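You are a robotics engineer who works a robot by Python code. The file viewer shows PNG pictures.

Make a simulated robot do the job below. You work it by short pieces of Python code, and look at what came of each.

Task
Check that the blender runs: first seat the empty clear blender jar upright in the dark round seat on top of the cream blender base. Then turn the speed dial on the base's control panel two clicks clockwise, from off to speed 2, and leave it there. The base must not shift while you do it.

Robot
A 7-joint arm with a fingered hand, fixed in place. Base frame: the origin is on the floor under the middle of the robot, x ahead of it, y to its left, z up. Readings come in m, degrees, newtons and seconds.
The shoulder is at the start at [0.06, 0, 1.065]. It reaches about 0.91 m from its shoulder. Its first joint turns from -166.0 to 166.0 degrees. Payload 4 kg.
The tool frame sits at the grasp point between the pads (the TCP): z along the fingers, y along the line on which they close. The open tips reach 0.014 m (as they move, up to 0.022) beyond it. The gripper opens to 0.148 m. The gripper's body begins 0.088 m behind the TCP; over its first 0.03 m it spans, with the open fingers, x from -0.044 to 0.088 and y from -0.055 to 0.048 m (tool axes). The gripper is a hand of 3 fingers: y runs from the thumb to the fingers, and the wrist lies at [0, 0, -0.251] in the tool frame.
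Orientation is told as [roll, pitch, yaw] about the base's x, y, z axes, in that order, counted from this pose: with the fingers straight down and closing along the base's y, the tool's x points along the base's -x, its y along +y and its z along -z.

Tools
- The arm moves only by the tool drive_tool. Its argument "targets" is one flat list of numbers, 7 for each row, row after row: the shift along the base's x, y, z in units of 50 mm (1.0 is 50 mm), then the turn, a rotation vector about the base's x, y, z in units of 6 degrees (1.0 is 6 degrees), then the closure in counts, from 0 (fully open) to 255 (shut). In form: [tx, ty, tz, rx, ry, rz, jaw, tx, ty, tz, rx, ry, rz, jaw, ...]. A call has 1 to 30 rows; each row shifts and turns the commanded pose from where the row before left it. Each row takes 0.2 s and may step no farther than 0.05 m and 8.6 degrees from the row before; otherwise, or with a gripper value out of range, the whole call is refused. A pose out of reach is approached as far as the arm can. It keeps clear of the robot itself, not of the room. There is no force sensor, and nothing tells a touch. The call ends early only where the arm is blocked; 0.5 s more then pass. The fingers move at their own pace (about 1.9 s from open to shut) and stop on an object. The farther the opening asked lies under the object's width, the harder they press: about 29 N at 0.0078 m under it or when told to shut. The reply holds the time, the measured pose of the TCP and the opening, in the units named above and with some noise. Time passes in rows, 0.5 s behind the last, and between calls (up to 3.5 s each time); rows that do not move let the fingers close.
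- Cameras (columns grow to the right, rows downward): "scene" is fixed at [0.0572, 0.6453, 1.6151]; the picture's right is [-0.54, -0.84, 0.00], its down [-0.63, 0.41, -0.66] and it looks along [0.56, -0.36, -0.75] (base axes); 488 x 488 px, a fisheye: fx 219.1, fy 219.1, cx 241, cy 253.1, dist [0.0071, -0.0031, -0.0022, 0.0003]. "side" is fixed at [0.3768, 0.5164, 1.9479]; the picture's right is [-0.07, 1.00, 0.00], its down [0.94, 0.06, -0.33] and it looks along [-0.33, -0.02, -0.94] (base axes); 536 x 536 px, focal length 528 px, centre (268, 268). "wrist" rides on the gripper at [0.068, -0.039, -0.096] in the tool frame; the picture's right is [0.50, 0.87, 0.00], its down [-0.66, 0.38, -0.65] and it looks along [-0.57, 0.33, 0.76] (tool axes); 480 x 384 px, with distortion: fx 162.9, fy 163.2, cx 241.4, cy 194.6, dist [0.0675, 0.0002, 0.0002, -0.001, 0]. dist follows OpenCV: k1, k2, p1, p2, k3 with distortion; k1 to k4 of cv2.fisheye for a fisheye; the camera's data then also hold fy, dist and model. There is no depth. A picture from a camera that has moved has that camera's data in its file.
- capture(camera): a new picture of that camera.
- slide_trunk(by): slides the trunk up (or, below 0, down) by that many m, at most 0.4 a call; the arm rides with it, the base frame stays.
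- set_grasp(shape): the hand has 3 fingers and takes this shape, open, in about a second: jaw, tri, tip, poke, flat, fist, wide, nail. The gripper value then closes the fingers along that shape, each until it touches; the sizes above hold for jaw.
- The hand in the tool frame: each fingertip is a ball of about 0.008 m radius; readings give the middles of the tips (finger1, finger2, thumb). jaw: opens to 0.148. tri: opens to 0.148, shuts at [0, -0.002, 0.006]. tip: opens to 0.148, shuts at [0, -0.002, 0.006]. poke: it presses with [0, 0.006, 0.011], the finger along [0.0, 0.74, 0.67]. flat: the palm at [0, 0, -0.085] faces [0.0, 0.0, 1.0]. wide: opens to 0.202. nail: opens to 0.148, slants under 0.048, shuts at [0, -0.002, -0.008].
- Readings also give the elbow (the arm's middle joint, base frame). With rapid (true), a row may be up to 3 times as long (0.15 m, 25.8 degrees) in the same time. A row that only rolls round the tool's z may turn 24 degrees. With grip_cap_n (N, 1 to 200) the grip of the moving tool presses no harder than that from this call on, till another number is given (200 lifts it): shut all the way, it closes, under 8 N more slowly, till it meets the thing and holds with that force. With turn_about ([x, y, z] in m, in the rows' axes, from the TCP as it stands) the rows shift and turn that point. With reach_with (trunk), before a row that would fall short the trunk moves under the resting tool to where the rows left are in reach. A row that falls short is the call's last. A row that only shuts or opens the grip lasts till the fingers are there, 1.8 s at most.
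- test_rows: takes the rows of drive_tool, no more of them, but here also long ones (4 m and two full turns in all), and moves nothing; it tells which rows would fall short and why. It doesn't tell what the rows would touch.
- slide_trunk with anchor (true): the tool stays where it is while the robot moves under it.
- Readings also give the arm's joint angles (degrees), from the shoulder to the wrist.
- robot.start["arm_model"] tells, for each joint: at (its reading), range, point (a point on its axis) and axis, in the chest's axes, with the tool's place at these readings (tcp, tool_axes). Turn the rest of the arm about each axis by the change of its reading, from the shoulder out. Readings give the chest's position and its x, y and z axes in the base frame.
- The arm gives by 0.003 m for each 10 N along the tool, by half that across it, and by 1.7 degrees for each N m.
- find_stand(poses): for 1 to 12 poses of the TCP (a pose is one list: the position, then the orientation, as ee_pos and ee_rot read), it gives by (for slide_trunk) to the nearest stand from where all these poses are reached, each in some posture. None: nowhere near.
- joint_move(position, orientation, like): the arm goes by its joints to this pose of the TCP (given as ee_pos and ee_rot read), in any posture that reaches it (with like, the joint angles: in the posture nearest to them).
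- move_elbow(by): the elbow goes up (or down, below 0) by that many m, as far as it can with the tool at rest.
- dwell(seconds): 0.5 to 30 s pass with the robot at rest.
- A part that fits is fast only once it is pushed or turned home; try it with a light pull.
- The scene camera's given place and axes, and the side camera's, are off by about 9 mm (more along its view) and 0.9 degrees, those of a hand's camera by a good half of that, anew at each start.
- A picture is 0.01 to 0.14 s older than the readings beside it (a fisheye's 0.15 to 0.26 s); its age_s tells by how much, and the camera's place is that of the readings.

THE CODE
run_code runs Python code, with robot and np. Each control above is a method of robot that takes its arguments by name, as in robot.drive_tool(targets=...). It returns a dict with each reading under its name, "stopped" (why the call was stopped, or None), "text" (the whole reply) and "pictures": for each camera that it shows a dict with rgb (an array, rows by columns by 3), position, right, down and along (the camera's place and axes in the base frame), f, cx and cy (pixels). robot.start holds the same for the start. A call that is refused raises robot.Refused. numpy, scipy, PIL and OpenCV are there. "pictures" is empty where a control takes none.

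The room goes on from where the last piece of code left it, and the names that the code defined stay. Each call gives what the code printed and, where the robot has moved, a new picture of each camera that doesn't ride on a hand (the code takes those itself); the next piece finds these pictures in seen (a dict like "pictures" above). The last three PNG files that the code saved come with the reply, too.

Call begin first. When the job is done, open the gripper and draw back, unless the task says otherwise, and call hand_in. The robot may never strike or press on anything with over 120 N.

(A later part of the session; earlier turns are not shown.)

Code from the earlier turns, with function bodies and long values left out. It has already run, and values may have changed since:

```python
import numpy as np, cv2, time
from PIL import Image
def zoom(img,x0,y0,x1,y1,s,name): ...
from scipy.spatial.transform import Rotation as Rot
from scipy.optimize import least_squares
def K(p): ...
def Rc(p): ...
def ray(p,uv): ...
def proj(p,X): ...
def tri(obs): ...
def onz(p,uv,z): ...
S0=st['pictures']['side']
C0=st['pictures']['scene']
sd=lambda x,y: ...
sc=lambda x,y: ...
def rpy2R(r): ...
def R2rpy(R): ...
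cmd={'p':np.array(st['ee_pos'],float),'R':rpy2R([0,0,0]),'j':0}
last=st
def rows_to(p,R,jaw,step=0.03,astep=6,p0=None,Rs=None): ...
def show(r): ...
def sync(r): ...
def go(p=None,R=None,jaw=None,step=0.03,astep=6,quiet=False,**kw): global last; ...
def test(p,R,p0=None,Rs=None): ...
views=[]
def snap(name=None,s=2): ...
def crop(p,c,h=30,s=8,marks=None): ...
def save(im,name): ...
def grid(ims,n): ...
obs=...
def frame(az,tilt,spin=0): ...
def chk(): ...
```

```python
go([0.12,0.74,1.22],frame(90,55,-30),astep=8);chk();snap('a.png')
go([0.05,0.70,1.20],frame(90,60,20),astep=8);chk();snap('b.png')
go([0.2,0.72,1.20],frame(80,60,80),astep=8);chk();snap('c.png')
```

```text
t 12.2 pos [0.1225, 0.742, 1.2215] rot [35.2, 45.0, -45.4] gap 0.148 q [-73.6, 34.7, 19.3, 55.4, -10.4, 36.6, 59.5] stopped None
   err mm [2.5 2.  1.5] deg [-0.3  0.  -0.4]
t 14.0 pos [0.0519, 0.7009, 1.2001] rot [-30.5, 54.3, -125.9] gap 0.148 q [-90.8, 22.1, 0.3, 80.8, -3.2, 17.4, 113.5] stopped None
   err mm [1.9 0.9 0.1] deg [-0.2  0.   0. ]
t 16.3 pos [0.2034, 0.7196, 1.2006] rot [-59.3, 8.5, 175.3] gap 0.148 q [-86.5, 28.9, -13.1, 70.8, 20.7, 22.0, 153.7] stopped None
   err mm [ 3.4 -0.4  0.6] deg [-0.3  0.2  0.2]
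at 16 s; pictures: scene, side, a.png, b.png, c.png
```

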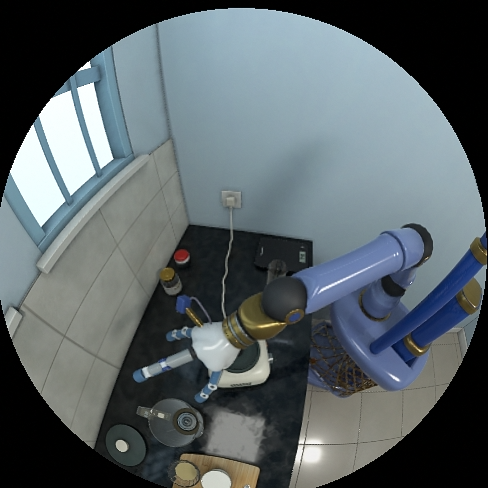

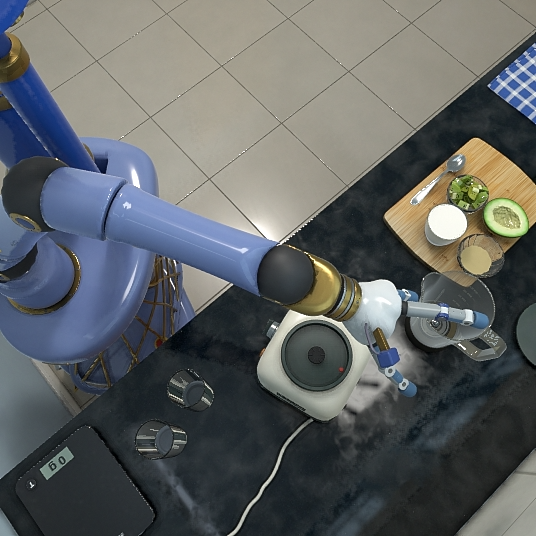

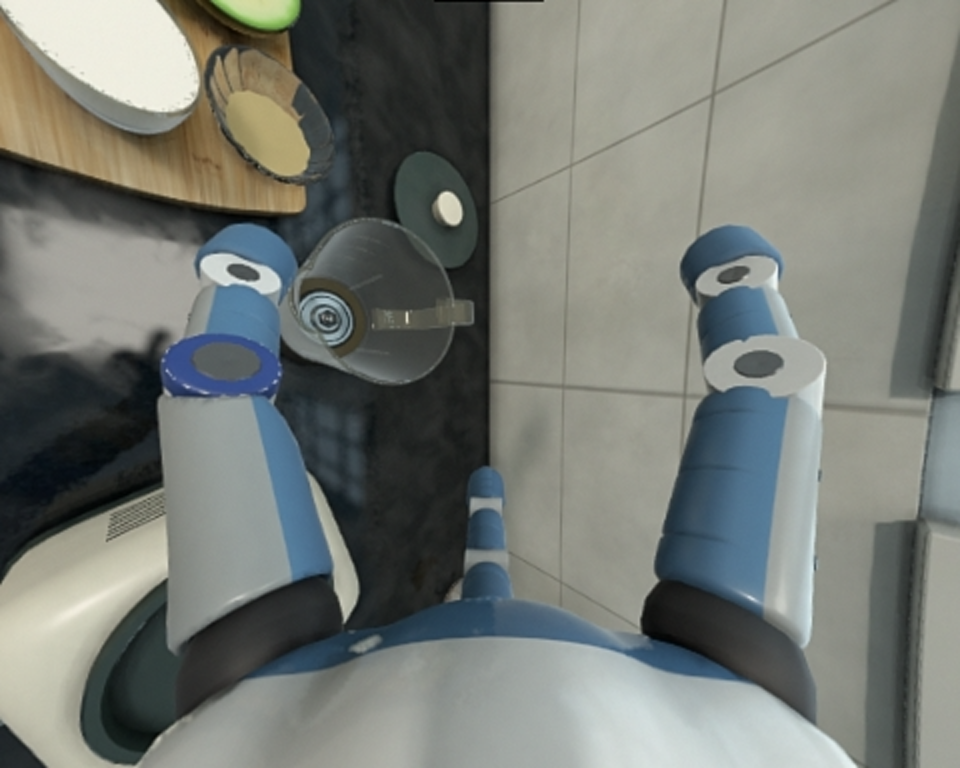

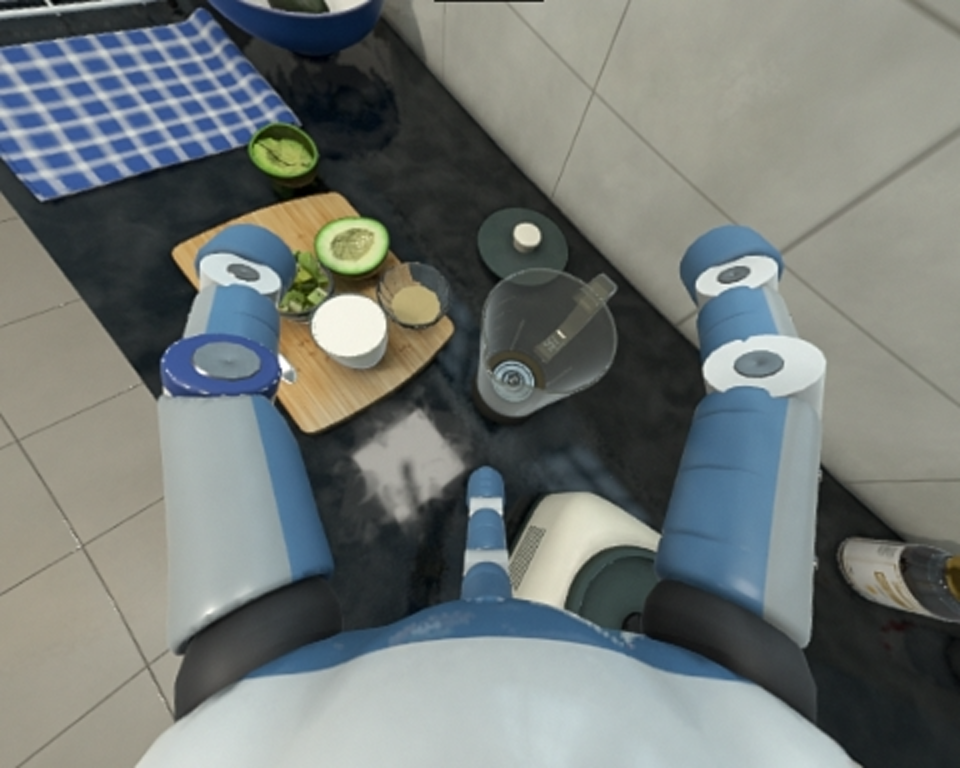

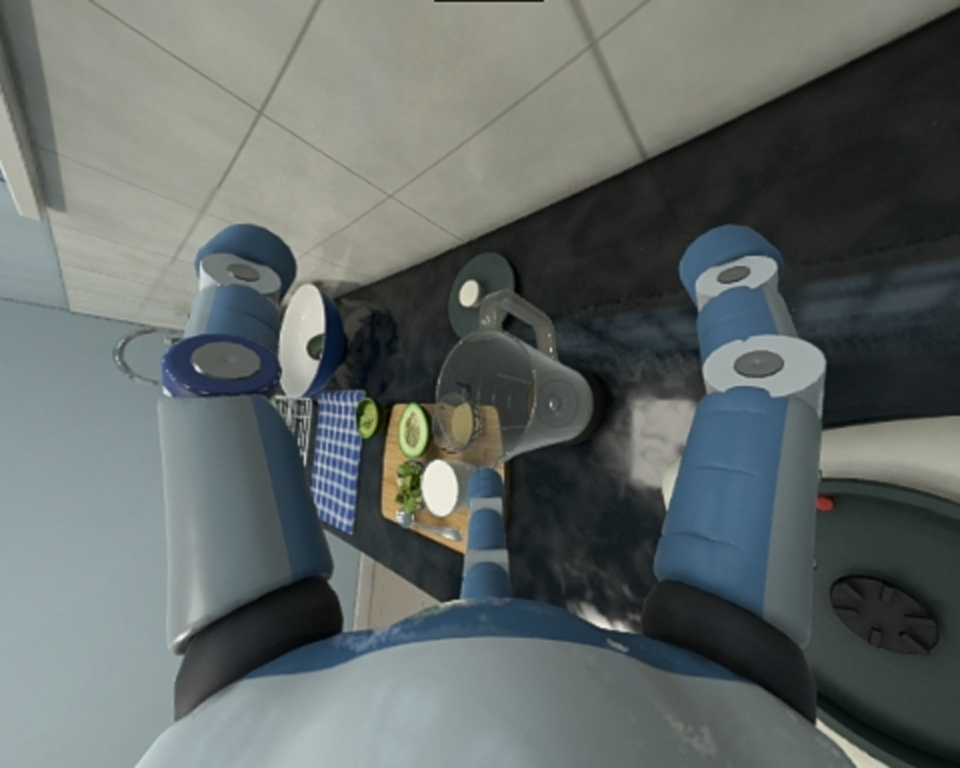

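```python
h=lambda x,y:(x/2-.25,y/2-.25)
P={'coupler':{0:h(443,485),2:h(448,445),3:h(320,370),4:h(428,326),5:h(563,328),6:h(472,444),9:h(884,614),'S':sd(322,500),'C':sc(737,256)},
'red':{2:h(453,471),3:h(340,408),4:h(424,369),5:h(605,350),6:h(509,411),'S':sd(421,559),'C':sc(646,264)},
'jarin':{2:h(580,461),3:h(511,412),4:h(544,408),5:h(836,173),6:h(456,210),7:h(326,318),8:h(512,381),9:h(556,404),'S':sd(797,370),'C':sc(485,607)},
'knob':{2:h(619,526),3:h(565,493),4:h(557,491),6:h(542,18),7:h(449,209),8:h(527,236),9:h(468,292),'C':sc(158,730)},
'cup':{3:h(668,393),8:h(350,325),9:h(440,487),'S':h(894,447)},
'orange':{2:h(413,338),4:h(409,189),5:h(463,285)},
'redlid':{0:h(350,550),3:h(86,452),4:h(48,355),'C':h(364,512)},
'goldlid':{0:h(396,563),5:h(561,511),'C':h(335,548)},
'tile1':{7:h(713,94),8:h(594,91),9:h(391,194)},
'tile2':{8:h(783,254),9:h(594,43),6:h(761,169)},
}
for n,o in P.items():
    X,res=tri([(views[k],uv) for k,uv in o.items() if not isinstance(k,str)]); print(n,X,[(k,tuple(r)) for k,r in zip(o,res)])
```

```text
coupler [0.2119 0.5733 1.0265] [(0, (np.float64(-0.2), np.float64(0.0))), (2, (np.float64(-0.3), np.float64(0.2))), (3, (np.float64(0.1), np.float64(-0.0))), (4, (np.float64(-1.3), np.float64(0.7))), (5, (np.float64(0.6), np.float64(-0.8))), (6, (np.float64(-1.4), np.float64(0.2))), (9, (np.float64(-0.7), np.float64(-1.0)))]
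red [0.2344 0.6175 1.0263] [(2, (np.float64(-0.3), np.float64(0.8))), (3, (np.float64(-0.8), np.float64(-0.3))), (4, (np.float64(-1.6), np.float64(-0.1))), (5, (np.float64(1.2), np.float64(-1.3))), (6, (np.float64(-1.2), np.float64(-0.6)))]
jarin [0.1208 0.8103 0.9255] [(2, (np.float64(-0.1), np.float64(-0.1))), (3, (np.float64(0.2), np.float64(0.6))), (4, (np.float64(-0.7), np.float64(0.7))), (5, (np.float64(0.2), np.float64(-0.7))), (6, (np.float64(-1.1), np.float64(-0.1))), (7, (np.float64(-1.3), np.float64(0.2))), (8, (np.float64(-0.3), np.float64(0.6))), (9, (np.float64(0.0), np.float64(-1.2)))]
knob [0.1281 1.0505 0.9266] [(2, (np.float64(-0.9), np.float64(0.5))), (3, (np.float64(-0.1), np.float64(-0.5))), (4, (np.float64(-0.5), np.float64(0.8))), (6, (np.float64(-1.4), np.float64(-2.3))), (7, (np.float64(-0.5), np.float64(-0.4))), (8, (np.float64(-0.5), np.float64(0.1))), (9, (np.float64(0.5), np.float64(-0.1)))]
cup [-0.078   0.8309  0.9729] [(3, (np.float64(-0.4), np.float64(0.2))), (8, (np.float64(-0.7), np.float64(0.7))), (9, (np.float64(-0.3), np.float64(-0.5)))]
orange [0.2012 0.4781 0.9519] [(2, (np.float64(-0.6), np.float64(0.7))), (4, (np.float64(-1.0), np.float64(0.6))), (5, (np.float64(-0.4), np.float64(-2.0)))]
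redlid [0.6818 0.5448 0.9453] [(0, (np.float64(0.4), np.float64(-0.1))), (3, (np.float64(-0.9), np.float64(-0.5))), (4, (np.float64(-0.1), np.float64(0.5)))]
goldlid [0.6084 0.6395 0.9835] [(0, (np.float64(-0.1), np.float64(0.0))), (5, (np.float64(0.1), np.float64(-0.0)))]
tile1 [0.1552 0.9995 1.1696] [(7, (np.float64(-50.5), np.float64(42.0))), (8, (np.float64(26.6), np.float64(-23.0))), (9, (np.float64(-31.3), np.float64(9.6)))]
tile2 [0.3783 0.9425 1.0593] [(8, (np.float64(-2.0), np.float64(2.5))), (9, (np.float64(-1.6), np.float64(-2.2))), (6, (np.float64(0.9), np.float64(-0.6)))]
at 16 s; pictures: none, as the robot has not moved
```

```python
P.pop('tile1');P.pop('tile2')
def corr(p,x):
    q=dict(p); R=Rc(p); q['position']=p['position']+R@x[:3]; R2=R@Rot.from_rotvec(x[3:6]).as_matrix()
    q['right'],q['down'],q['along']=R2.T; return q
def BA(P):
    names=list(P); X0=[]
    for n in names:
        X0.append(tri([((views[k] if not isinstance(k,str) else {'S':S0,'C':C0}[k]),uv) for k,uv in P[n].items()])[0])
    def f(x):
        r=[]
        for i,n in enumerate(names):
            X=x[18+3*i:21+3*i]
            for k,uv in P[n].items():
                c=corr(S0,x[6:12]) if k=='S' else corr(C0,x[12:18]) if k=='C' else corr(views[k],x[:6])
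                r+=list((proj(c,X)-uv)/0.5)
        r+=list(x[:3]/0.003)+list(x[3:6]/np.radians(0.4))
        for o in (6,12): r+=list(x[o:o+3]/0.008)+list(x[o+3:o+6]/np.radians(0.7))
        return np.array(r)
    s=least_squares(f,np.r_[np.zeros(18),np.ravel(X0)],loss='soft_l1',x_scale=0.01)
    x=s.x; cov=np.linalg.inv(s.jac.T@s.jac); sg=np.sqrt(np.diag(cov))
    print('rms px',np.sqrt(np.mean(f(x)[:-18]**2))*.5)
    for o in (0,6,12): print(x[o:o+3]*1000,np.degrees(x[o+3:o+6]),'+-',sg[o:o+3]*1000,np.degrees(sg[o+3:o+6]))
    for i,n in enumerate(names): print(n,x[18+3*i:21+3*i],sg[18+3*i:21+3*i]*1000)
    return x
xb=BA(P)
W=lambda v:corr(views[v] if isinstance(v,int) else v,xb[:6])
SS=lambda p=None:corr(S0 if p is None else p,xb[6:12])
CC=lambda p=None:corr(C0 if p is None else p,xb[12:18])
jc=np.array([0.1208,0.81])
def circ(c,z,r,n=48):
    t=np.linspace(0,2*np.pi,n,endpoint=False); return np.c_[c[0]+r*np.cos(t),c[1]+r*np.sin(t),np.full(n,z)]
save(grid([crop(v,proj(v,[0.125,0.815,1.0]),60,5) for v in [W(6),W(7),W(8),W(9)]],2),'a.png')
```

```text
rms px 0.4324781644951204
[-2.3489  1.7903 -4.7031] [ 0.0115  0.0104 -0.1508] +- [1.0347 1.1149 0.8914] [0.1213 0.1338 0.1084]
[-2.8564 -0.3801 -3.8684] [ 0.0855 -0.8718  0.6769] +- [6.9674 6.3565 6.107 ] [0.3763 0.4168 0.3442]
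[-4.0231 -2.0912 -1.1526] [-0.0288 -0.3778  0.6239] +- [5.6378 4.031  3.8825] [0.3244 0.4601 0.3249]
coupler [0.2116 0.5704 1.0315] [0.5356 0.6289 1.724 ]
red [0.2342 0.6146 1.0311] [0.8689 0.9128 2.2214]
jarin [0.1191 0.8066 0.9312] [0.6511 1.7507 2.6594]
knob [0.1271 1.0472 0.9298] [0.9054 4.0888 3.6338]
cup [-0.0779  0.8267  0.9779] [1.2396 2.1378 2.7486]
orange [0.2023 0.4759 0.9543] [1.3144 0.812  3.3981]
redlid [0.6883 0.5443 0.9476] [6.1769 1.6738 4.0756]
goldlid [0.5923 0.6335 0.9954] [6.1729 2.0135 4.1618]
at 16 s; pictures: a.png
```

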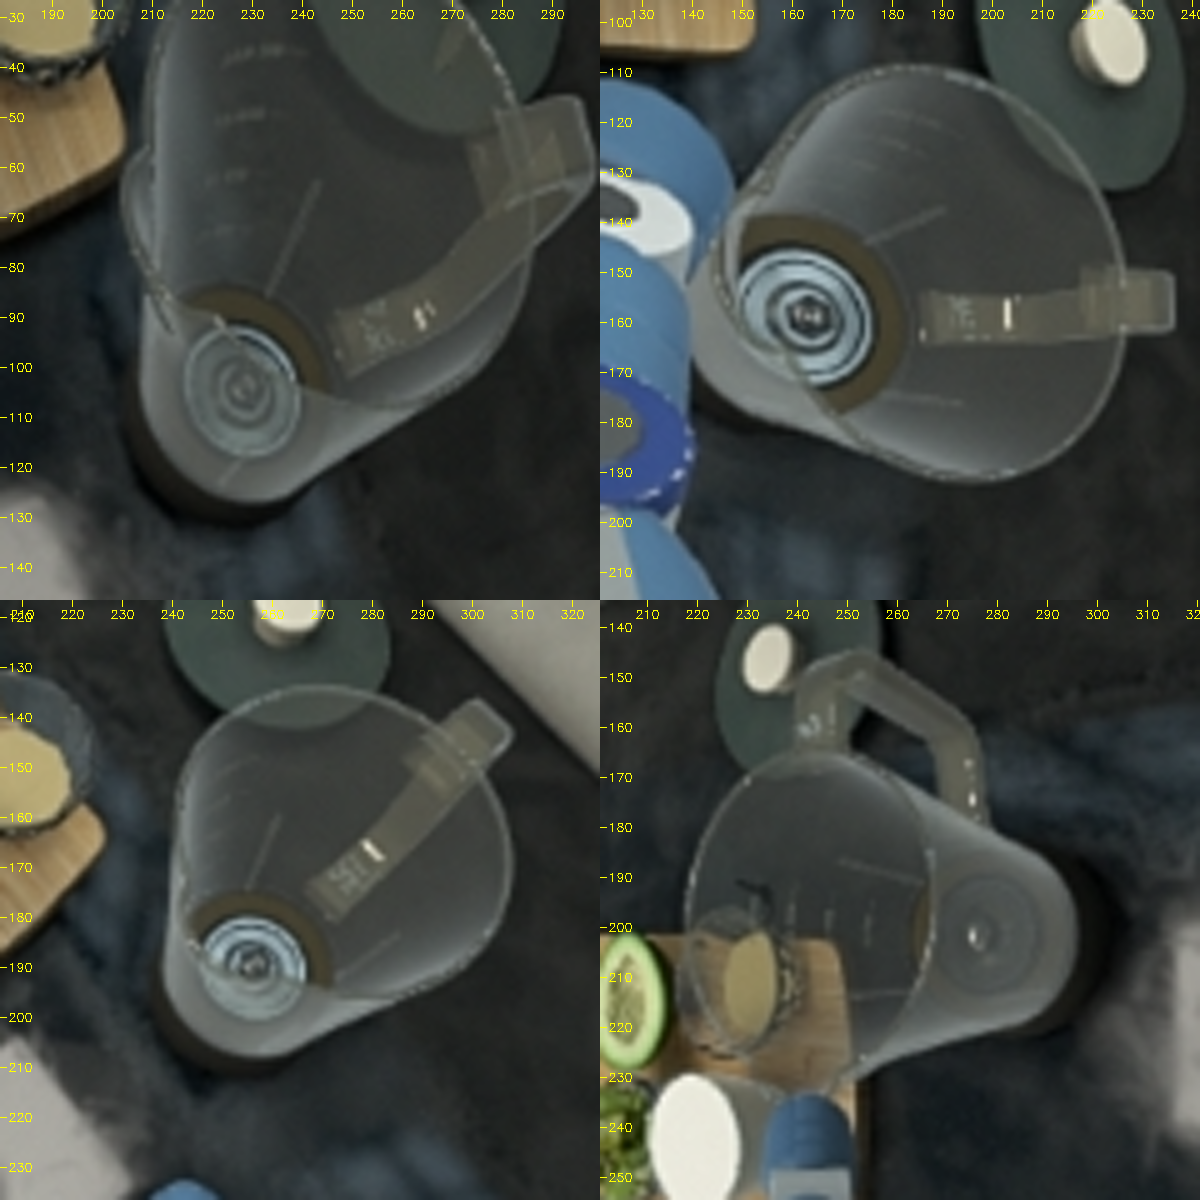

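```python
def un(v,X3,pts,h,s,cell):
    c=proj(v,X3);x0=int(round(c[0]))-h;y0=int(round(c[1]))-h
    pts=np.array(pts,float)-np.array(cell)*2*h*s
    return (pts+.5)/s-.5+[x0,y0]
def fitcirc(obs,x0,fix={}):
    def full(x):
        x=np.array(x)
        for k,v in fix.items(): x[k]=v
        return x
    def f(x):
        y=full(x); r=[]
        for v,uv in obs:
            X=np.atleast_2d(onz(v,uv,y[2])); d=X[:,:2]-y[:2]; n=np.linalg.norm(d,axis=1)
            Q=np.c_[y[:2]+d/n[:,None]*y[3],np.full(len(d),y[2])]
            T=Q+np.c_[-d[:,1],d[:,0],np.zeros(len(d))]/n[:,None]*1e-4
            a=np.atleast_2d(proj(v,Q));t=np.atleast_2d(proj(v,T))-a;t/=np.linalg.norm(t,axis=1)[:,None]
            e=np.atleast_2d(uv)-a; r+=list(e[:,0]*t[:,1]-e[:,1]*t[:,0])
        return np.array(r)
    s=least_squares(f,x0,x_scale=0.01,loss='soft_l1'); print('circle',full(s.x),'rms',np.sqrt(np.mean(s.fun**2)).round(2)); return full(s.x)
c3=[0.125,0.815,1.0]
U=lambda i,cell,pts:(W(i),un(W(i),c3,pts,60,5,cell))
rim=fitcirc([U(6,(0,0),[(460,30),(500,90),(533,230),(520,310),(470,375),(370,408),(310,392),(160,50)]),
U(7,(1,0),[(910,66),(1000,80),(1070,130),(1115,220),(1125,330),(1100,410),(1050,460),(980,479),(900,465),(850,430),(830,90),(780,145)]),
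U(8,(0,1),[(320,686),(400,700),(495,790),(512,860),(490,930),(420,982),(340,997),(240,703),(190,760)]),
U(9,(1,1),[(820,753),(750,778),(700,850),(687,920),(700,1000),(745,1055),(890,790),(928,860),(935,940),(905,1015)])],[0.12,0.807,1.08,0.06])
ctop=fitcirc([U(6,(0,0),[(140,385),(160,450),(200,492),(245,502),(290,490)]),U(8,(0,1),[(165,970),(178,1020),(210,1048),(255,1057),(290,1049)]),U(9,(1,1),[(1050,868),(1072,900),(1077,940),(1065,985),(1040,1012)])],[0.12,0.807,0.93,0.05],{0:rim[0],1:rim[1]})
cbot=fitcirc([U(6,(0,0),[(135,440),(165,495),(230,523)]),U(8,(0,1),[(157,1010),(185,1055),(245,1075)]),U(9,(1,1),[(1100,895),(1112,940),(1095,990)])],[0.12,0.807,0.90,0.05],{0:rim[0],1:rim[1]})
def jarm(c=None,dz=0):
    c=rim[:2] if c is None else c
    return np.vstack([circ(c,rim[2]+dz,rim[3]),circ(c,ctop[2]+dz,ctop[3]),circ(c,cbot[2]+dz,cbot[3])])
save(grid([crop(v,proj(v,c3),60,5,proj(v,jarm())) for v in [W(4),SS(),W(8),W(9)]],2),'a.png')
c4=[0.2116,0.57,1.03]
save(grid([crop(v,proj(v,c4),50,6) for v in [W(4),W(5),W(6),W(3)]],2),'b.png')
```

```text
circle [0.1193 0.8059 1.0744 0.0613] rms 1.07
circle [0.1193 0.8059 0.924  0.0447] rms 0.36
circle [0.1193 0.8059 0.8845 0.0442] rms 0.18
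at 16 s; pictures: a.png, b.png
```

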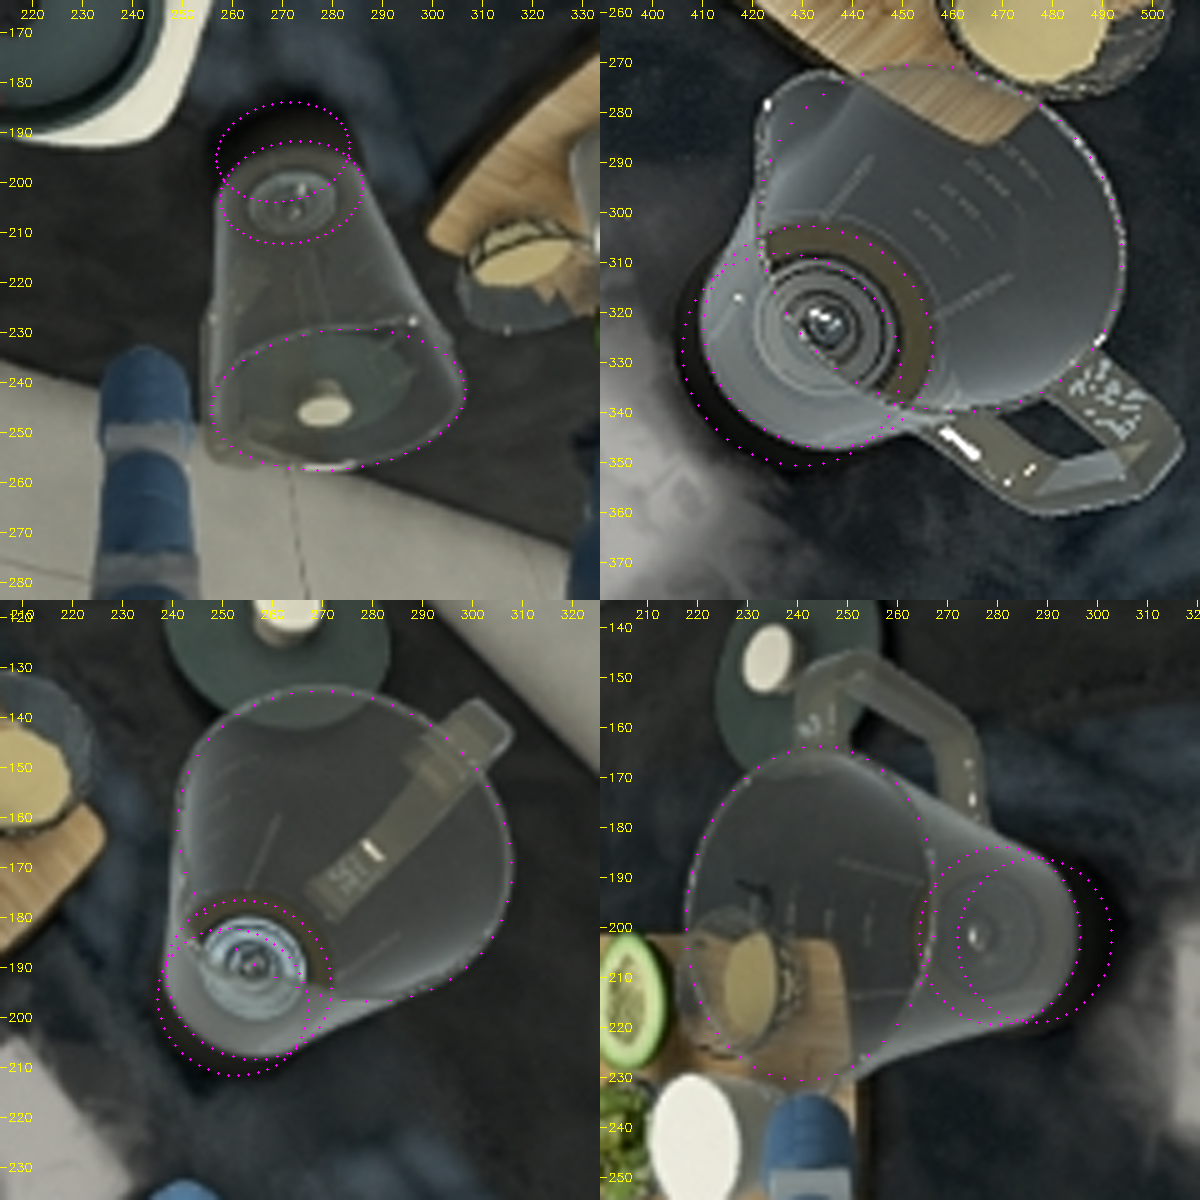

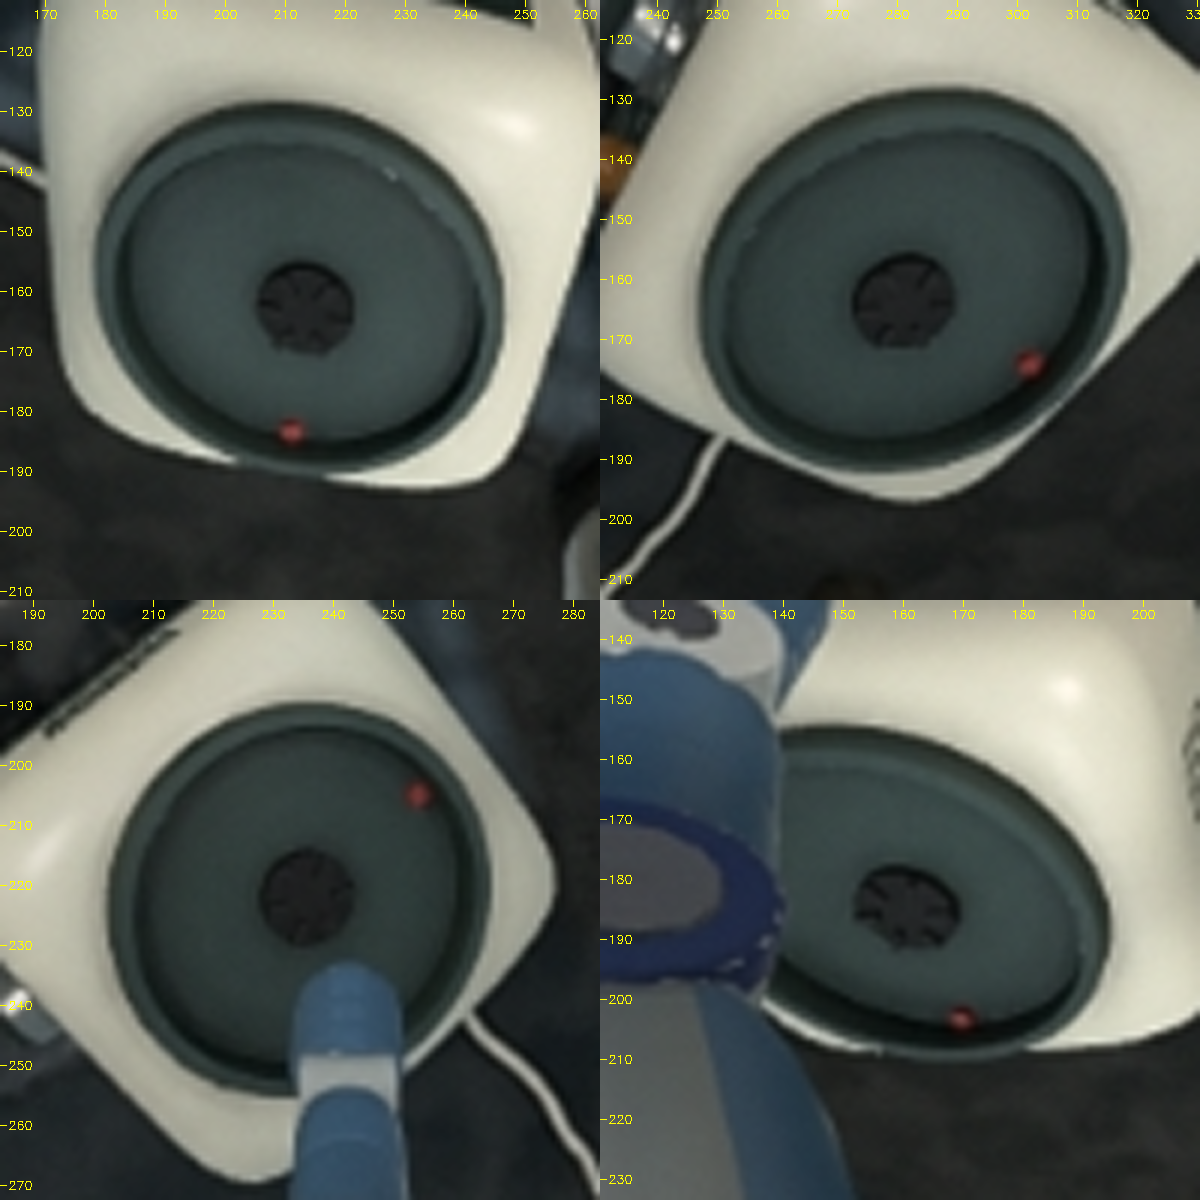

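```python
U=lambda i,cell,pts:(W(i),un(W(i),c4,pts,50,6,cell))
ro=fitcirc([U(4,(0,0),[(95,265),(105,330),(150,405),(215,452),(300,476),(400,463),(470,413),(503,320)]),U(5,(1,0),[(698,320),(715,410),(770,455),(870,473),(980,450),(1070,380),(1115,320),(1128,255)]),U(6,(0,1),[(108,915),(135,810),(210,730),(310,702),(420,740),(480,820),(491,890),(465,990),(150,1025),(250,1092)])],[0.2116,0.57,1.04,0.065])
ri=fitcirc([U(4,(0,0),[(118,265),(150,190),(210,150),(280,141),(360,158),(430,203),(475,275),(485,330),(455,400),(390,445),(300,457),(200,425),(140,355)]),U(6,(0,1),[(130,910),(160,815),(230,745),(310,725),(410,755),(465,830),(474,900),(450,985),(170,1020),(250,1077)]),U(5,(1,0),[(722,320),(750,235),(850,150),(950,128),(1050,155),(1105,240),(1080,335),(990,420),(880,453),(780,435)])],[0.2116,0.57,1.04,0.057])
rf=fitcirc([U(4,(0,0),[(135,300),(170,375),(230,420),(300,438),(380,430),(440,395)]),U(5,(1,0),[(1088,240),(1068,325),(990,400),(880,437),(790,425)]),U(3,(1,1),[(800,965),(880,1010),(1020,1017),(1070,980)])],[0.2116,0.57,1.03,0.055],{0:ro[0],1:ro[1]})
print('board corner',tri([(W(8),h(305,434)),(W(6),h(187,166)),(W(3),h(668,276)),(SS(),h(767,436))]))
print('cloth corner',tri([(W(8),h(40,201)),(SS(),h(975,173)),(W(9),h(352,532))]))
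print('handle top corner A',tri([(W(7),un(W(7),c3,(1173,272),60,5,(1,0))),(W(8),un(W(8),c3,(477,700),60,5,(0,1))),(W(6),un(W(6),c3,(577,97),60,5,(0,0)))]))
print('handle top corner B',tri([(W(7),un(W(7),c3,(1173,328),60,5,(1,0))),(W(8),un(W(8),c3,(514,737),60,5,(0,1))),(W(6),un(W(6),c3,(595,170),60,5,(0,0)))]))
print('spout',onz(SS(),(424,275),1.075))
print('counter edge',onz(SS(),[h(400,622),h(700,372),h(1000,125)],0.9))
print('wall edge',onz(W(7),[h(490,100),h(490,500)],0.9))
print('glasses',onz(SS(),[h(388,788),h(330,880)],0.9))
print('board',onz(SS(),[h(767,436),h(940,570),h(950,276)],0.915))
```

```text
circle [0.2124 0.571  1.0354 0.0623] rms 0.84
circle [0.2119 0.571  1.037  0.055 ] rms 0.57
circle [0.2124 0.571  1.0269 0.0541] rms 0.7
board corner (array([-0.118 ,  0.7143,  0.9076]), [array([0.9, 0.2]), array([-3.3, -3.9]), array([-3.1, -0.6]), array([ 0.3, -1.1])])
cloth corner (array([-0.4823,  0.97  ,  0.8915]), [array([-0.1, -0. ]), array([0.7, 0.2]), array([0.1, 0.3])])
handle top corner A (array([0.1788, 0.8902, 1.0557]), [array([0.3, 0. ]), array([-0.2,  0.2]), array([-0. , -0.1])])
handle top corner B (array([0.1939, 0.8735, 1.0573]), [array([ 0.5, -0.2]), array([0. , 0.4]), array([-0.3,  0.1])])
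spout [0.0695 0.751  1.075 ]
counter edge [[ 0.1111  0.3373  0.9   ]
 [-0.1934  0.6417  0.9   ]
 [-0.5477  1.0001  0.9   ]]
wall edge [[0.0644 1.2665 0.9   ]
 [0.5409 0.7928 0.9   ]]
glasses [[0.2781 0.3429 0.9   ]
 [0.3666 0.297  0.9   ]]
board [[-0.112   0.7122  0.915 ]
 [ 0.0291  0.8864  0.915 ]
 [-0.3215  0.9199  0.915 ]]
at 16 s; pictures: none, as the robot has not moved
```

```python
sync(last)
go([0.2,0.66,1.36],frame(90,90,0),astep=8);chk()
ims=[];prof=[]
def look(lbl):
    s=SS(robot.capture(camera='side')['pictures']['side']); prof.append((lbl,s,last))
    im=crop(s,proj(s,cmd['p']+[0,-0.05,0]),100,2); cv2.putText(im,lbl,(30,390),0,0.7,(255,0,0),2); ims.append(im)
    print(lbl,last['finger_gap'],last['fingertips'])
for shp in ['jaw','wide','tri']:
    if shp!='jaw': last=robot.set_grasp(shape=shp); cmd['j']=0
    for j in ([0,60,200] if shp!='wide' else [0,60,110]):
        go(jaw=j,quiet=True); look(f'{shp} {j}')
save(grid(ims,3),'a.png')
```

```text
t 19.0 pos [0.1986, 0.661, 1.3605] rot [-171.3, 89.6, 99.0] gap 0.148 q [-24.8, 20.9, 61.0, 88.5, -38.4, -9.6, 109.8] stopped None
   err mm [-1.4  1.   0.5] deg [0.4 0.1 0.3]
jaw 0 0.148 [[0.0711, 0.0406, 0.0052], [-0.0711, 0.0409, 0.0059], [0.0, -0.0825, 0.0055]]
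jaw 60 0.1098 [[0.0556, 0.0315, 0.0065], [-0.0547, 0.0314, 0.006], [0.0001, -0.064, 0.0064]]
jaw 200 0.0329 [[0.0186, 0.0117, 0.0044], [-0.0192, 0.0112, 0.0053], [-0.0007, -0.0244, 0.0051]]
wide 0 0.2007 [[0.0942, 0.0546, -0.0111], [-0.0951, 0.0549, -0.0112], [0.0001, -0.1092, -0.0135]]
wide 60 0.1495 [[0.0737, 0.0429, 0.005], [-0.0733, 0.042, 0.0053], [0.0002, -0.0851, 0.005]]
wide 110 0.1114 [[0.0557, 0.0321, 0.0052], [-0.0565, 0.0319, 0.0057], [-0.0007, -0.0655, 0.0063]]
tri 0 0.1475 [[0.0706, 0.0408, 0.0062], [-0.0704, 0.0404, 0.0064], [0.0003, -0.0815, 0.0061]]
tri 60 0.1081 [[0.0546, 0.0319, 0.0061], [-0.0554, 0.0326, 0.0064], [0.0007, -0.0641, 0.0062]]
tri 200 0.0326 [[0.0197, 0.0112, 0.0056], [-0.0208, 0.0119, 0.0049], [-0.0004, -0.0244, 0.0065]]
at 32 s; pictures: scene, side, a.png
```

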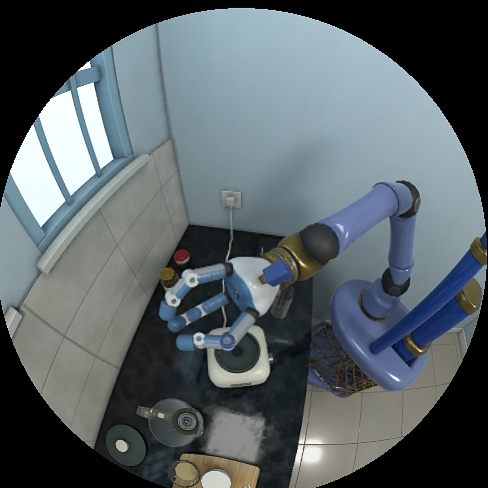

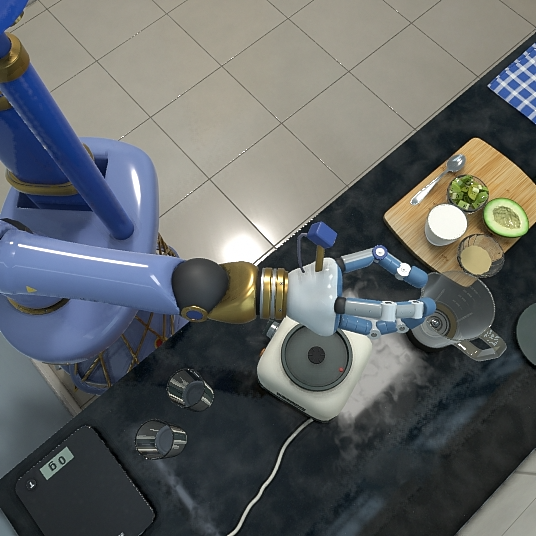

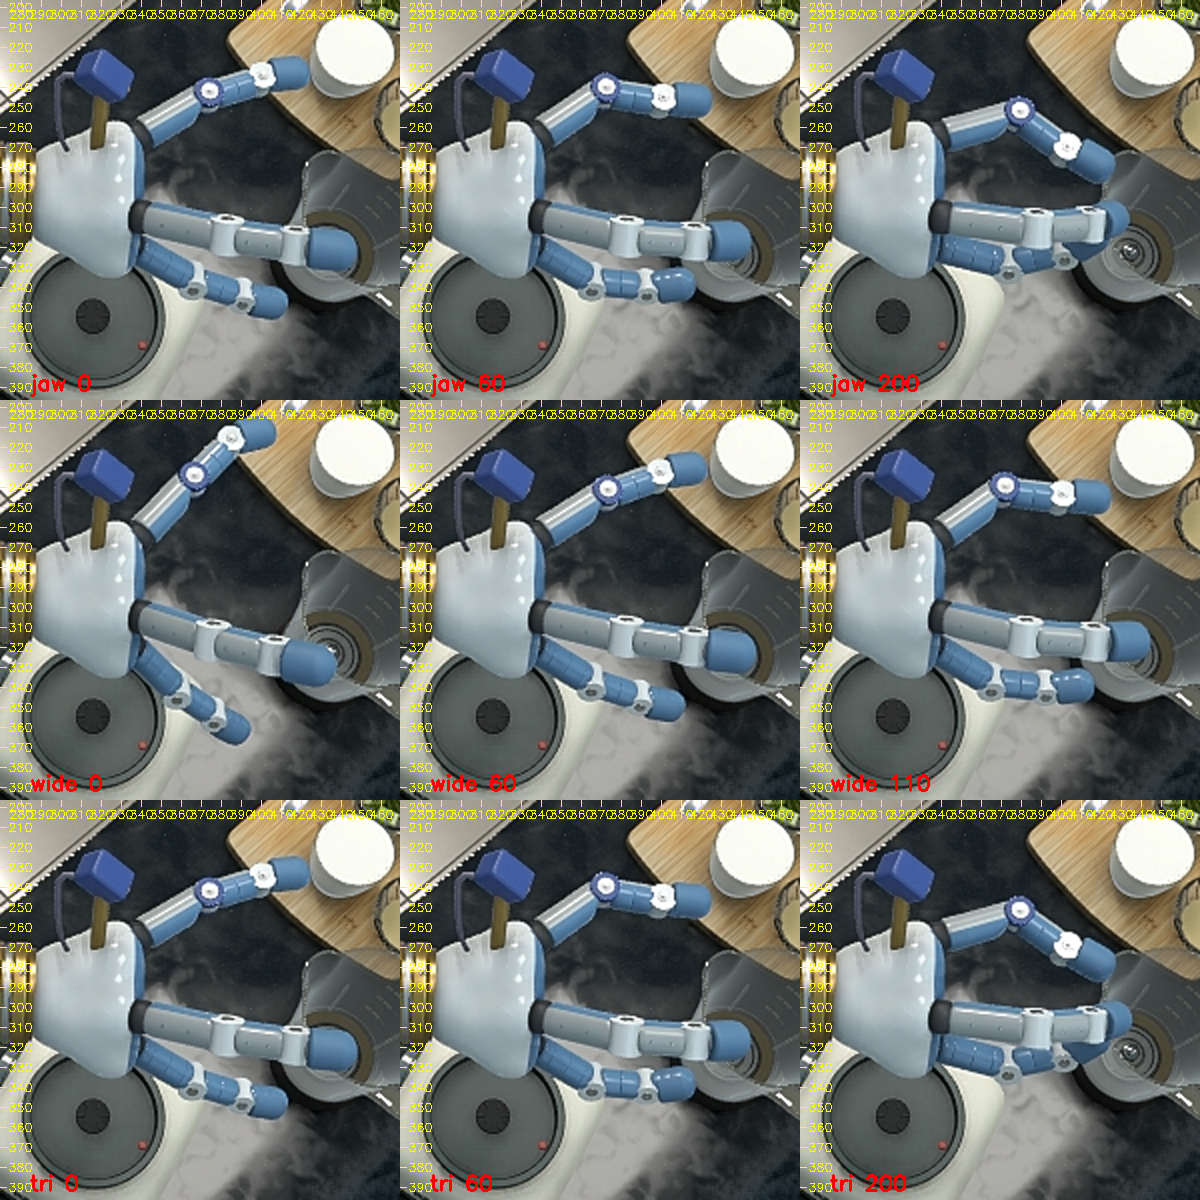

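```python
def toolpt(i,pts):
    lbl,s,r=prof[i]; uv=un(s,np.array([0.2,0.61,1.36]),pts,100,2,(i%3,i//3))
    R=rpy2R(r['ee_rot']);p=np.array(r['ee_pos']); d=ray(s,uv)@R; o=(s['position']-p)@R
    X=o+d*((0.006-o[0])/d[:,0])[:,None]; print(lbl,np.round(X[:,1:]*1000,1).tolist(),r['fingertips'][2])
toolpt(0,[(140,135),(209,91),(262,76),(295,74),(309,72),(295,58),(295,89)])
toolpt(1,[(540,135),(605,87),(663,96),(695,101),(710,102)])
toolpt(2,[(940,137),(1019,110),(1067,147),(1098,166)])
toolpt(3,[(140,535),(194,475),(231,438),(260,431)])
toolpt(4,[(540,535),(608,490),(660,472),(691,467)])
print(robot.find_stand(poses=[[0.12,0.80,1.045]+list(R2rpy(frame(86,38,90)))]))
print(robot.find_stand(poses=[[0.12,0.80,1.045]+list(R2rpy(frame(86,35,-90)))]))
print(robot.find_stand(poses=[[0.12,0.80,1.045]+list(R2rpy(frame(86,30,-90)))]))
print(robot.find_stand(poses=[[0.212,0.571,1.19]+list(R2rpy(frame(75,0,0)))]))
```

```text
jaw 0 [[-36.1, -85.9], [-66.0, -45.3], [-77.2, -13.7], [-79.5, 6.0], [-81.1, 14.3], [-89.9, 6.4], [-69.7, 5.6]] [0.0, -0.0825, 0.0055]
jaw 60 [[-36.1, -86.0], [-68.5, -47.7], [-64.4, -13.5], [-62.1, 5.3], [-61.8, 14.1]] [0.0001, -0.064, 0.0064]
jaw 200 [[-34.9, -86.0], [-54.2, -39.6], [-32.3, -12.0], [-21.5, 5.6]] [-0.0007, -0.0244, 0.0051]
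wide 0 [[-36.1, -86.1], [-76.0, -54.4], [-101.5, -32.0], [-107.0, -14.4]] [0.0001, -0.1092, -0.0135]
wide 60 [[-36.1, -86.0], [-66.7, -46.0], [-79.8, -14.9], [-83.9, 3.7]] [0.0002, -0.0851, 0.005]
{'stopped': None, 'text': 'by: None', 'by': None, 'pictures': {}}
{'stopped': None, 'text': 'by: None', 'by': None, 'pictures': {}}
{'stopped': None, 'text': 'by: None', 'by': None, 'pictures': {}}
{'stopped': None, 'text': 'by: None', 'by': None, 'pictures': {}}
at 32 s; pictures: scene, side
```

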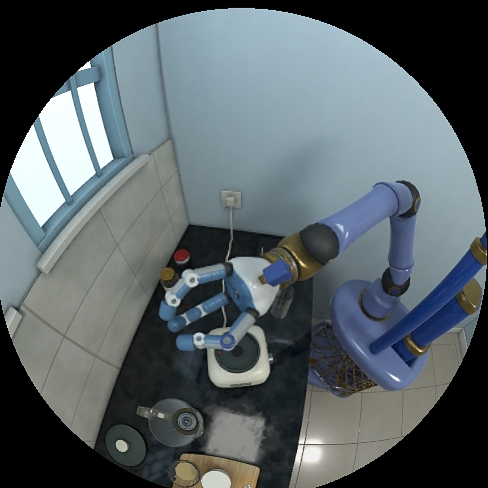

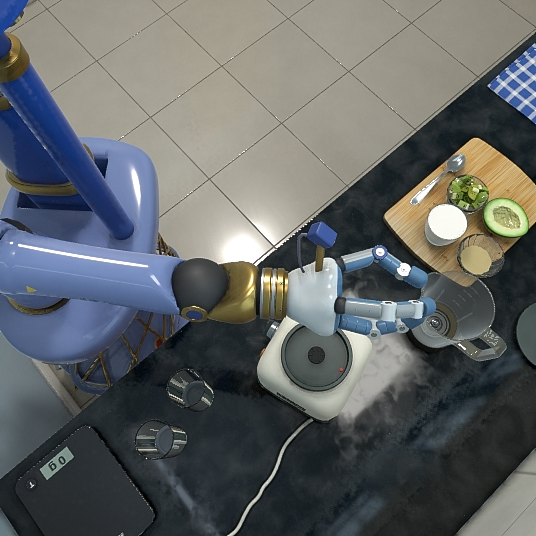

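```python
def fs(p,R): return robot.find_stand(poses=[[float(x) for x in list(p)+list(R2rpy(R))]])['by']
for th in (40,45,50,55,60,70,90):
    print(th,[fs([0.12,0.80,z],frame(86,th,-90)) for z in (1.0,1.045,1.09)],[fs([0.212,0.571,z],frame(75,th,-90)) for z in (1.13,1.2)])
for az in (60,70,80): print(az,fs([0.12,0.806,0.99],frame(az,90,0)),fs([0.212,0.571,1.12],frame(az,90,0)))
for th in (60,75,90): print('dial',th,[fs([0.15,0.49,0.955],frame(63,th,s)) for s in (0,60,-60)])
```

```text
40 [None, None, None] [0.0, 0.0]
45 [None, None, None] [0.0, 0.0]
50 [0.0, 0.0, None] [0.0, 0.0]
55 [0.0, 0.0, 0.0] [0.0, 0.0]
60 [0.0, 0.0, 0.0] [0.0, 0.0]
70 [0.0, 0.0, 0.0] [0.0, 0.0]
90 [0.0, 0.0, 0.0] [0.0, 0.0]
code14:5: UserWarning: Gimbal lock detected. Setting third angle to zero since it is not possible to uniquely determine all angles.
  for az in (60,70,80): print(az,fs([0.12,0.806,0.99],frame(az,90,0)),fs([0.212,0.571,1.12],frame(az,90,0)))
60 0.0 0.0
70 0.0 0.0
80 0.0 0.0
dial 60 [0.0, 0.0, 0.0]
dial 75 [0.0, 0.0, 0.0]
code14:6: UserWarning: Gimbal lock detected. Setting third angle to zero since it is not possible to uniquely determine all angles.
  for th in (60,75,90): print('dial',th,[fs([0.15,0.49,0.955],frame(63,th,s)) for s in (0,60,-60)])
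dial 90 [0.0, 0.0, 0.0]
at 32 s; pictures: scene, side
```

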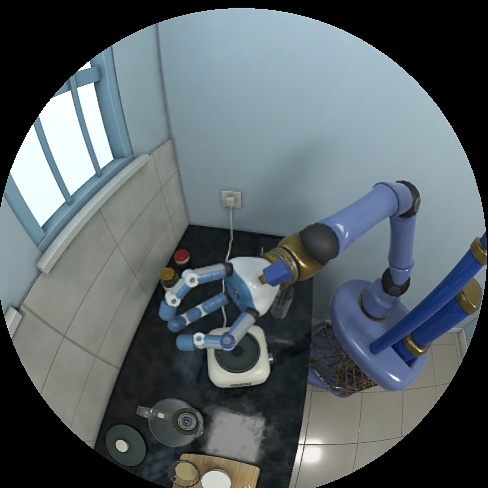

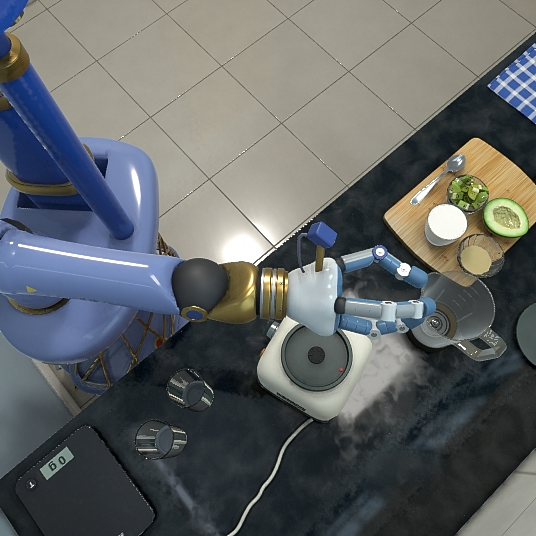

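```python
import warnings; warnings.filterwarnings('ignore')
last=robot.set_grasp(shape='wide'); cmd['j']=0
go(jaw=60,quiet=True)
AZ=65.
fw=np.array([np.cos(np.radians(AZ)),np.sin(np.radians(AZ)),0]); rt=np.array([fw[1],-fw[0],0]); up=np.array([0,0,1.])
J=np.array([0.1193,0.8060,0])
pA=J-0.16*fw+0.01*rt
test(pA+up*1.22,frame(AZ,90,0))
go(pA+up*1.22,frame(AZ,90,0));chk()
test(pA+up*1.04,frame(AZ,90,0))
go(pA+up*1.12);chk();snap('a.png')
go(pA+up*1.04);chk();snap('b.png')
print(last['elbow'])
```

```text
every row is in reach
fingertips at the last pose, as now bent (base frame): [[0.1, 0.643, 1.294], [0.1, 0.643, 1.146], [-0.016, 0.697, 1.22]]
t 36.7 pos [0.0609, 0.6557, 1.2191] rot [140.4, 89.7, 25.9] gap 0.1521 q [-87.1, 21.4, 20.5, 103.4, 53.0, -54.5, 42.4] stopped None
   err mm [ 0.2 -1.1 -0.9] deg [ 0.1 -0.3  0.5]
every row is in reach
fingertips at the last pose, as now bent (base frame): [[0.099, 0.644, 1.113], [0.1, 0.643, 0.966], [-0.016, 0.697, 1.04]]
t 38.0 pos [0.0624, 0.6587, 1.1183] rot [157.4, 89.6, 42.6] gap 0.1521 q [-89.0, 31.8, 18.3, 108.2, 43.7, -64.7, 55.2] stopped None
   err mm [ 1.7  1.9 -1.7] deg [ 0.3 -0.3  0.2]
t 39.1 pos [0.0626, 0.6572, 1.0384] rot [154.9, 89.7, 40.1] gap 0.1521 q [-89.6, 41.7, 17.5, 109.2, 38.5, -73.0, 62.1] stopped None
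   err mm [ 1.9  0.4 -1.6] deg [ 0.2 -0.2  0.2]
[0.0512, 0.2506, 1.2938]
at 39 s; pictures: scene, side, a.png, b.png
```

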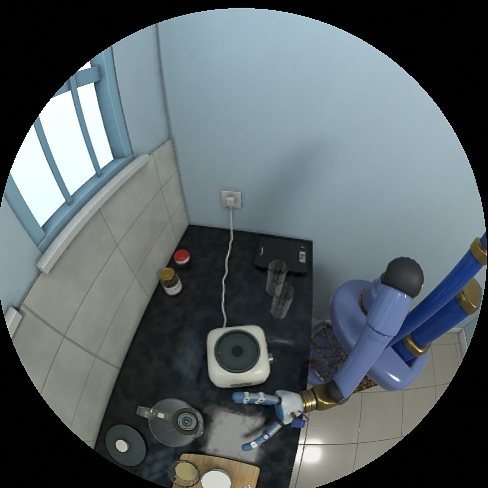

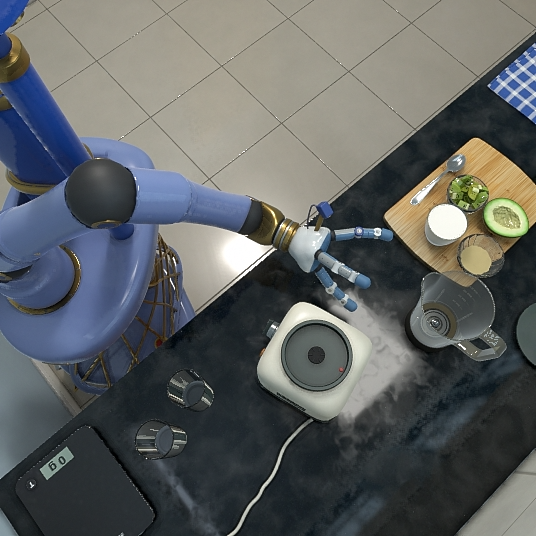

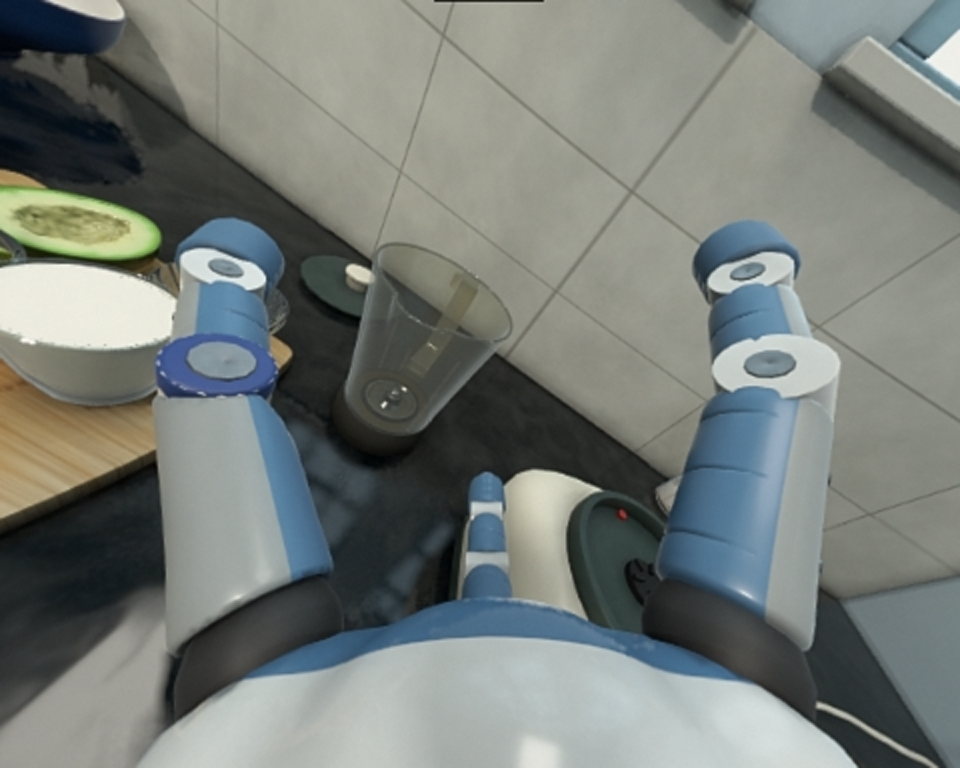

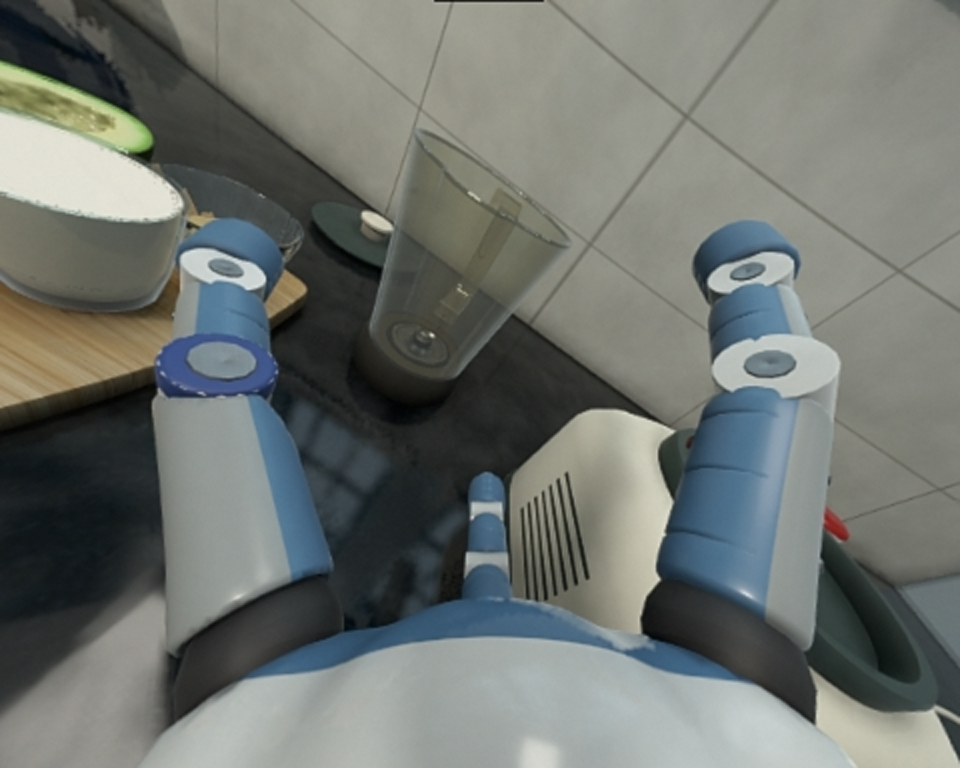

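```python
def rect(v,O,ex,ey,xr,yr,res=0.0004,gam=0.7,tick=0.02,marks=None):
    xs=np.arange(xr[0],xr[1],res);ys=np.arange(yr[1],yr[0],-res)
    X=np.array(O)+xs[None,:,None]*np.array(ex)+ys[:,None,None]*np.array(ey)
    uv=proj(v,X.reshape(-1,3)).reshape(len(ys),len(xs),2).astype(np.float32)
    im=cv2.remap(v['rgb'],uv[...,0],uv[...,1],cv2.INTER_CUBIC)
    im=(255*(im/255.)**gam).astype(np.uint8)
    for x in np.arange(np.ceil(xr[0]/tick-1e-9)*tick,xr[1],tick):
        c=int(round((x-xr[0])/res)); cv2.line(im,(c,0),(c,8),(255,255,0),1); cv2.putText(im,str(int(round(x*1000))),(c-10,20),0,0.4,(255,255,0),1)
        for y in np.arange(np.ceil(yr[0]/tick-1e-9)*tick,yr[1],tick):
            r=int(round((yr[1]-y)/res)); cv2.circle(im,(c,r),1,(255,255,0),-1)
    for y in np.arange(np.ceil(yr[0]/tick-1e-9)*tick,yr[1],tick):
        r=int(round((yr[1]-y)/res)); cv2.line(im,(0,r),(8,r),(255,255,0),1); cv2.putText(im,str(int(round(y*1000))),(10,r+4),0,0.4,(255,255,0),1)
    if marks is not None:
        n=np.cross(ex,ey); d=np.atleast_2d(marks)-v['position']; t=((np.array(O)-v['position'])@n)/(d@n); Q=v['position']+d*t[:,None]-O
        for q in Q: cv2.circle(im,(int(round((q@ex-xr[0])/res)),int(round((yr[1]-q@ey)/res))),1,(255,0,255),-1)
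    return im
def jarview(v,c,zr=(0.87,1.11),marks=None,res=0.0004,xr=(-0.1,0.1)):
    c=np.array([c[0],c[1],0]); d=c-v['position'];d[2]=0;d/=np.linalg.norm(d)
    return rect(v,c,np.array([d[1],-d[0],0]),up,xr,zr,res,marks=marks)
go(J-0.12*fw+0.015*rt+up*1.005);chk();snap()
jm=np.vstack([circ(J,1.0744,0.0613),circ(J,0.93,0.0465),circ(J,0.90,0.049)])
save(grid([jarview(W(views[i]),J,marks=m) for m in (None,jm) for i in (-2,-1)],2),'a.png')
```

```text
t 39.9 pos [0.0811, 0.6901, 1.0054] rot [158.4, 89.7, 43.4] gap 0.1521 q [-88.2, 49.2, 15.8, 101.4, 34.6, -71.3, 63.1] stopped None
   err mm [-1.1 -0.8  0.4] deg [ 0.2 -0.2 -0. ]
at 40 s; pictures: scene, side, a.png
```

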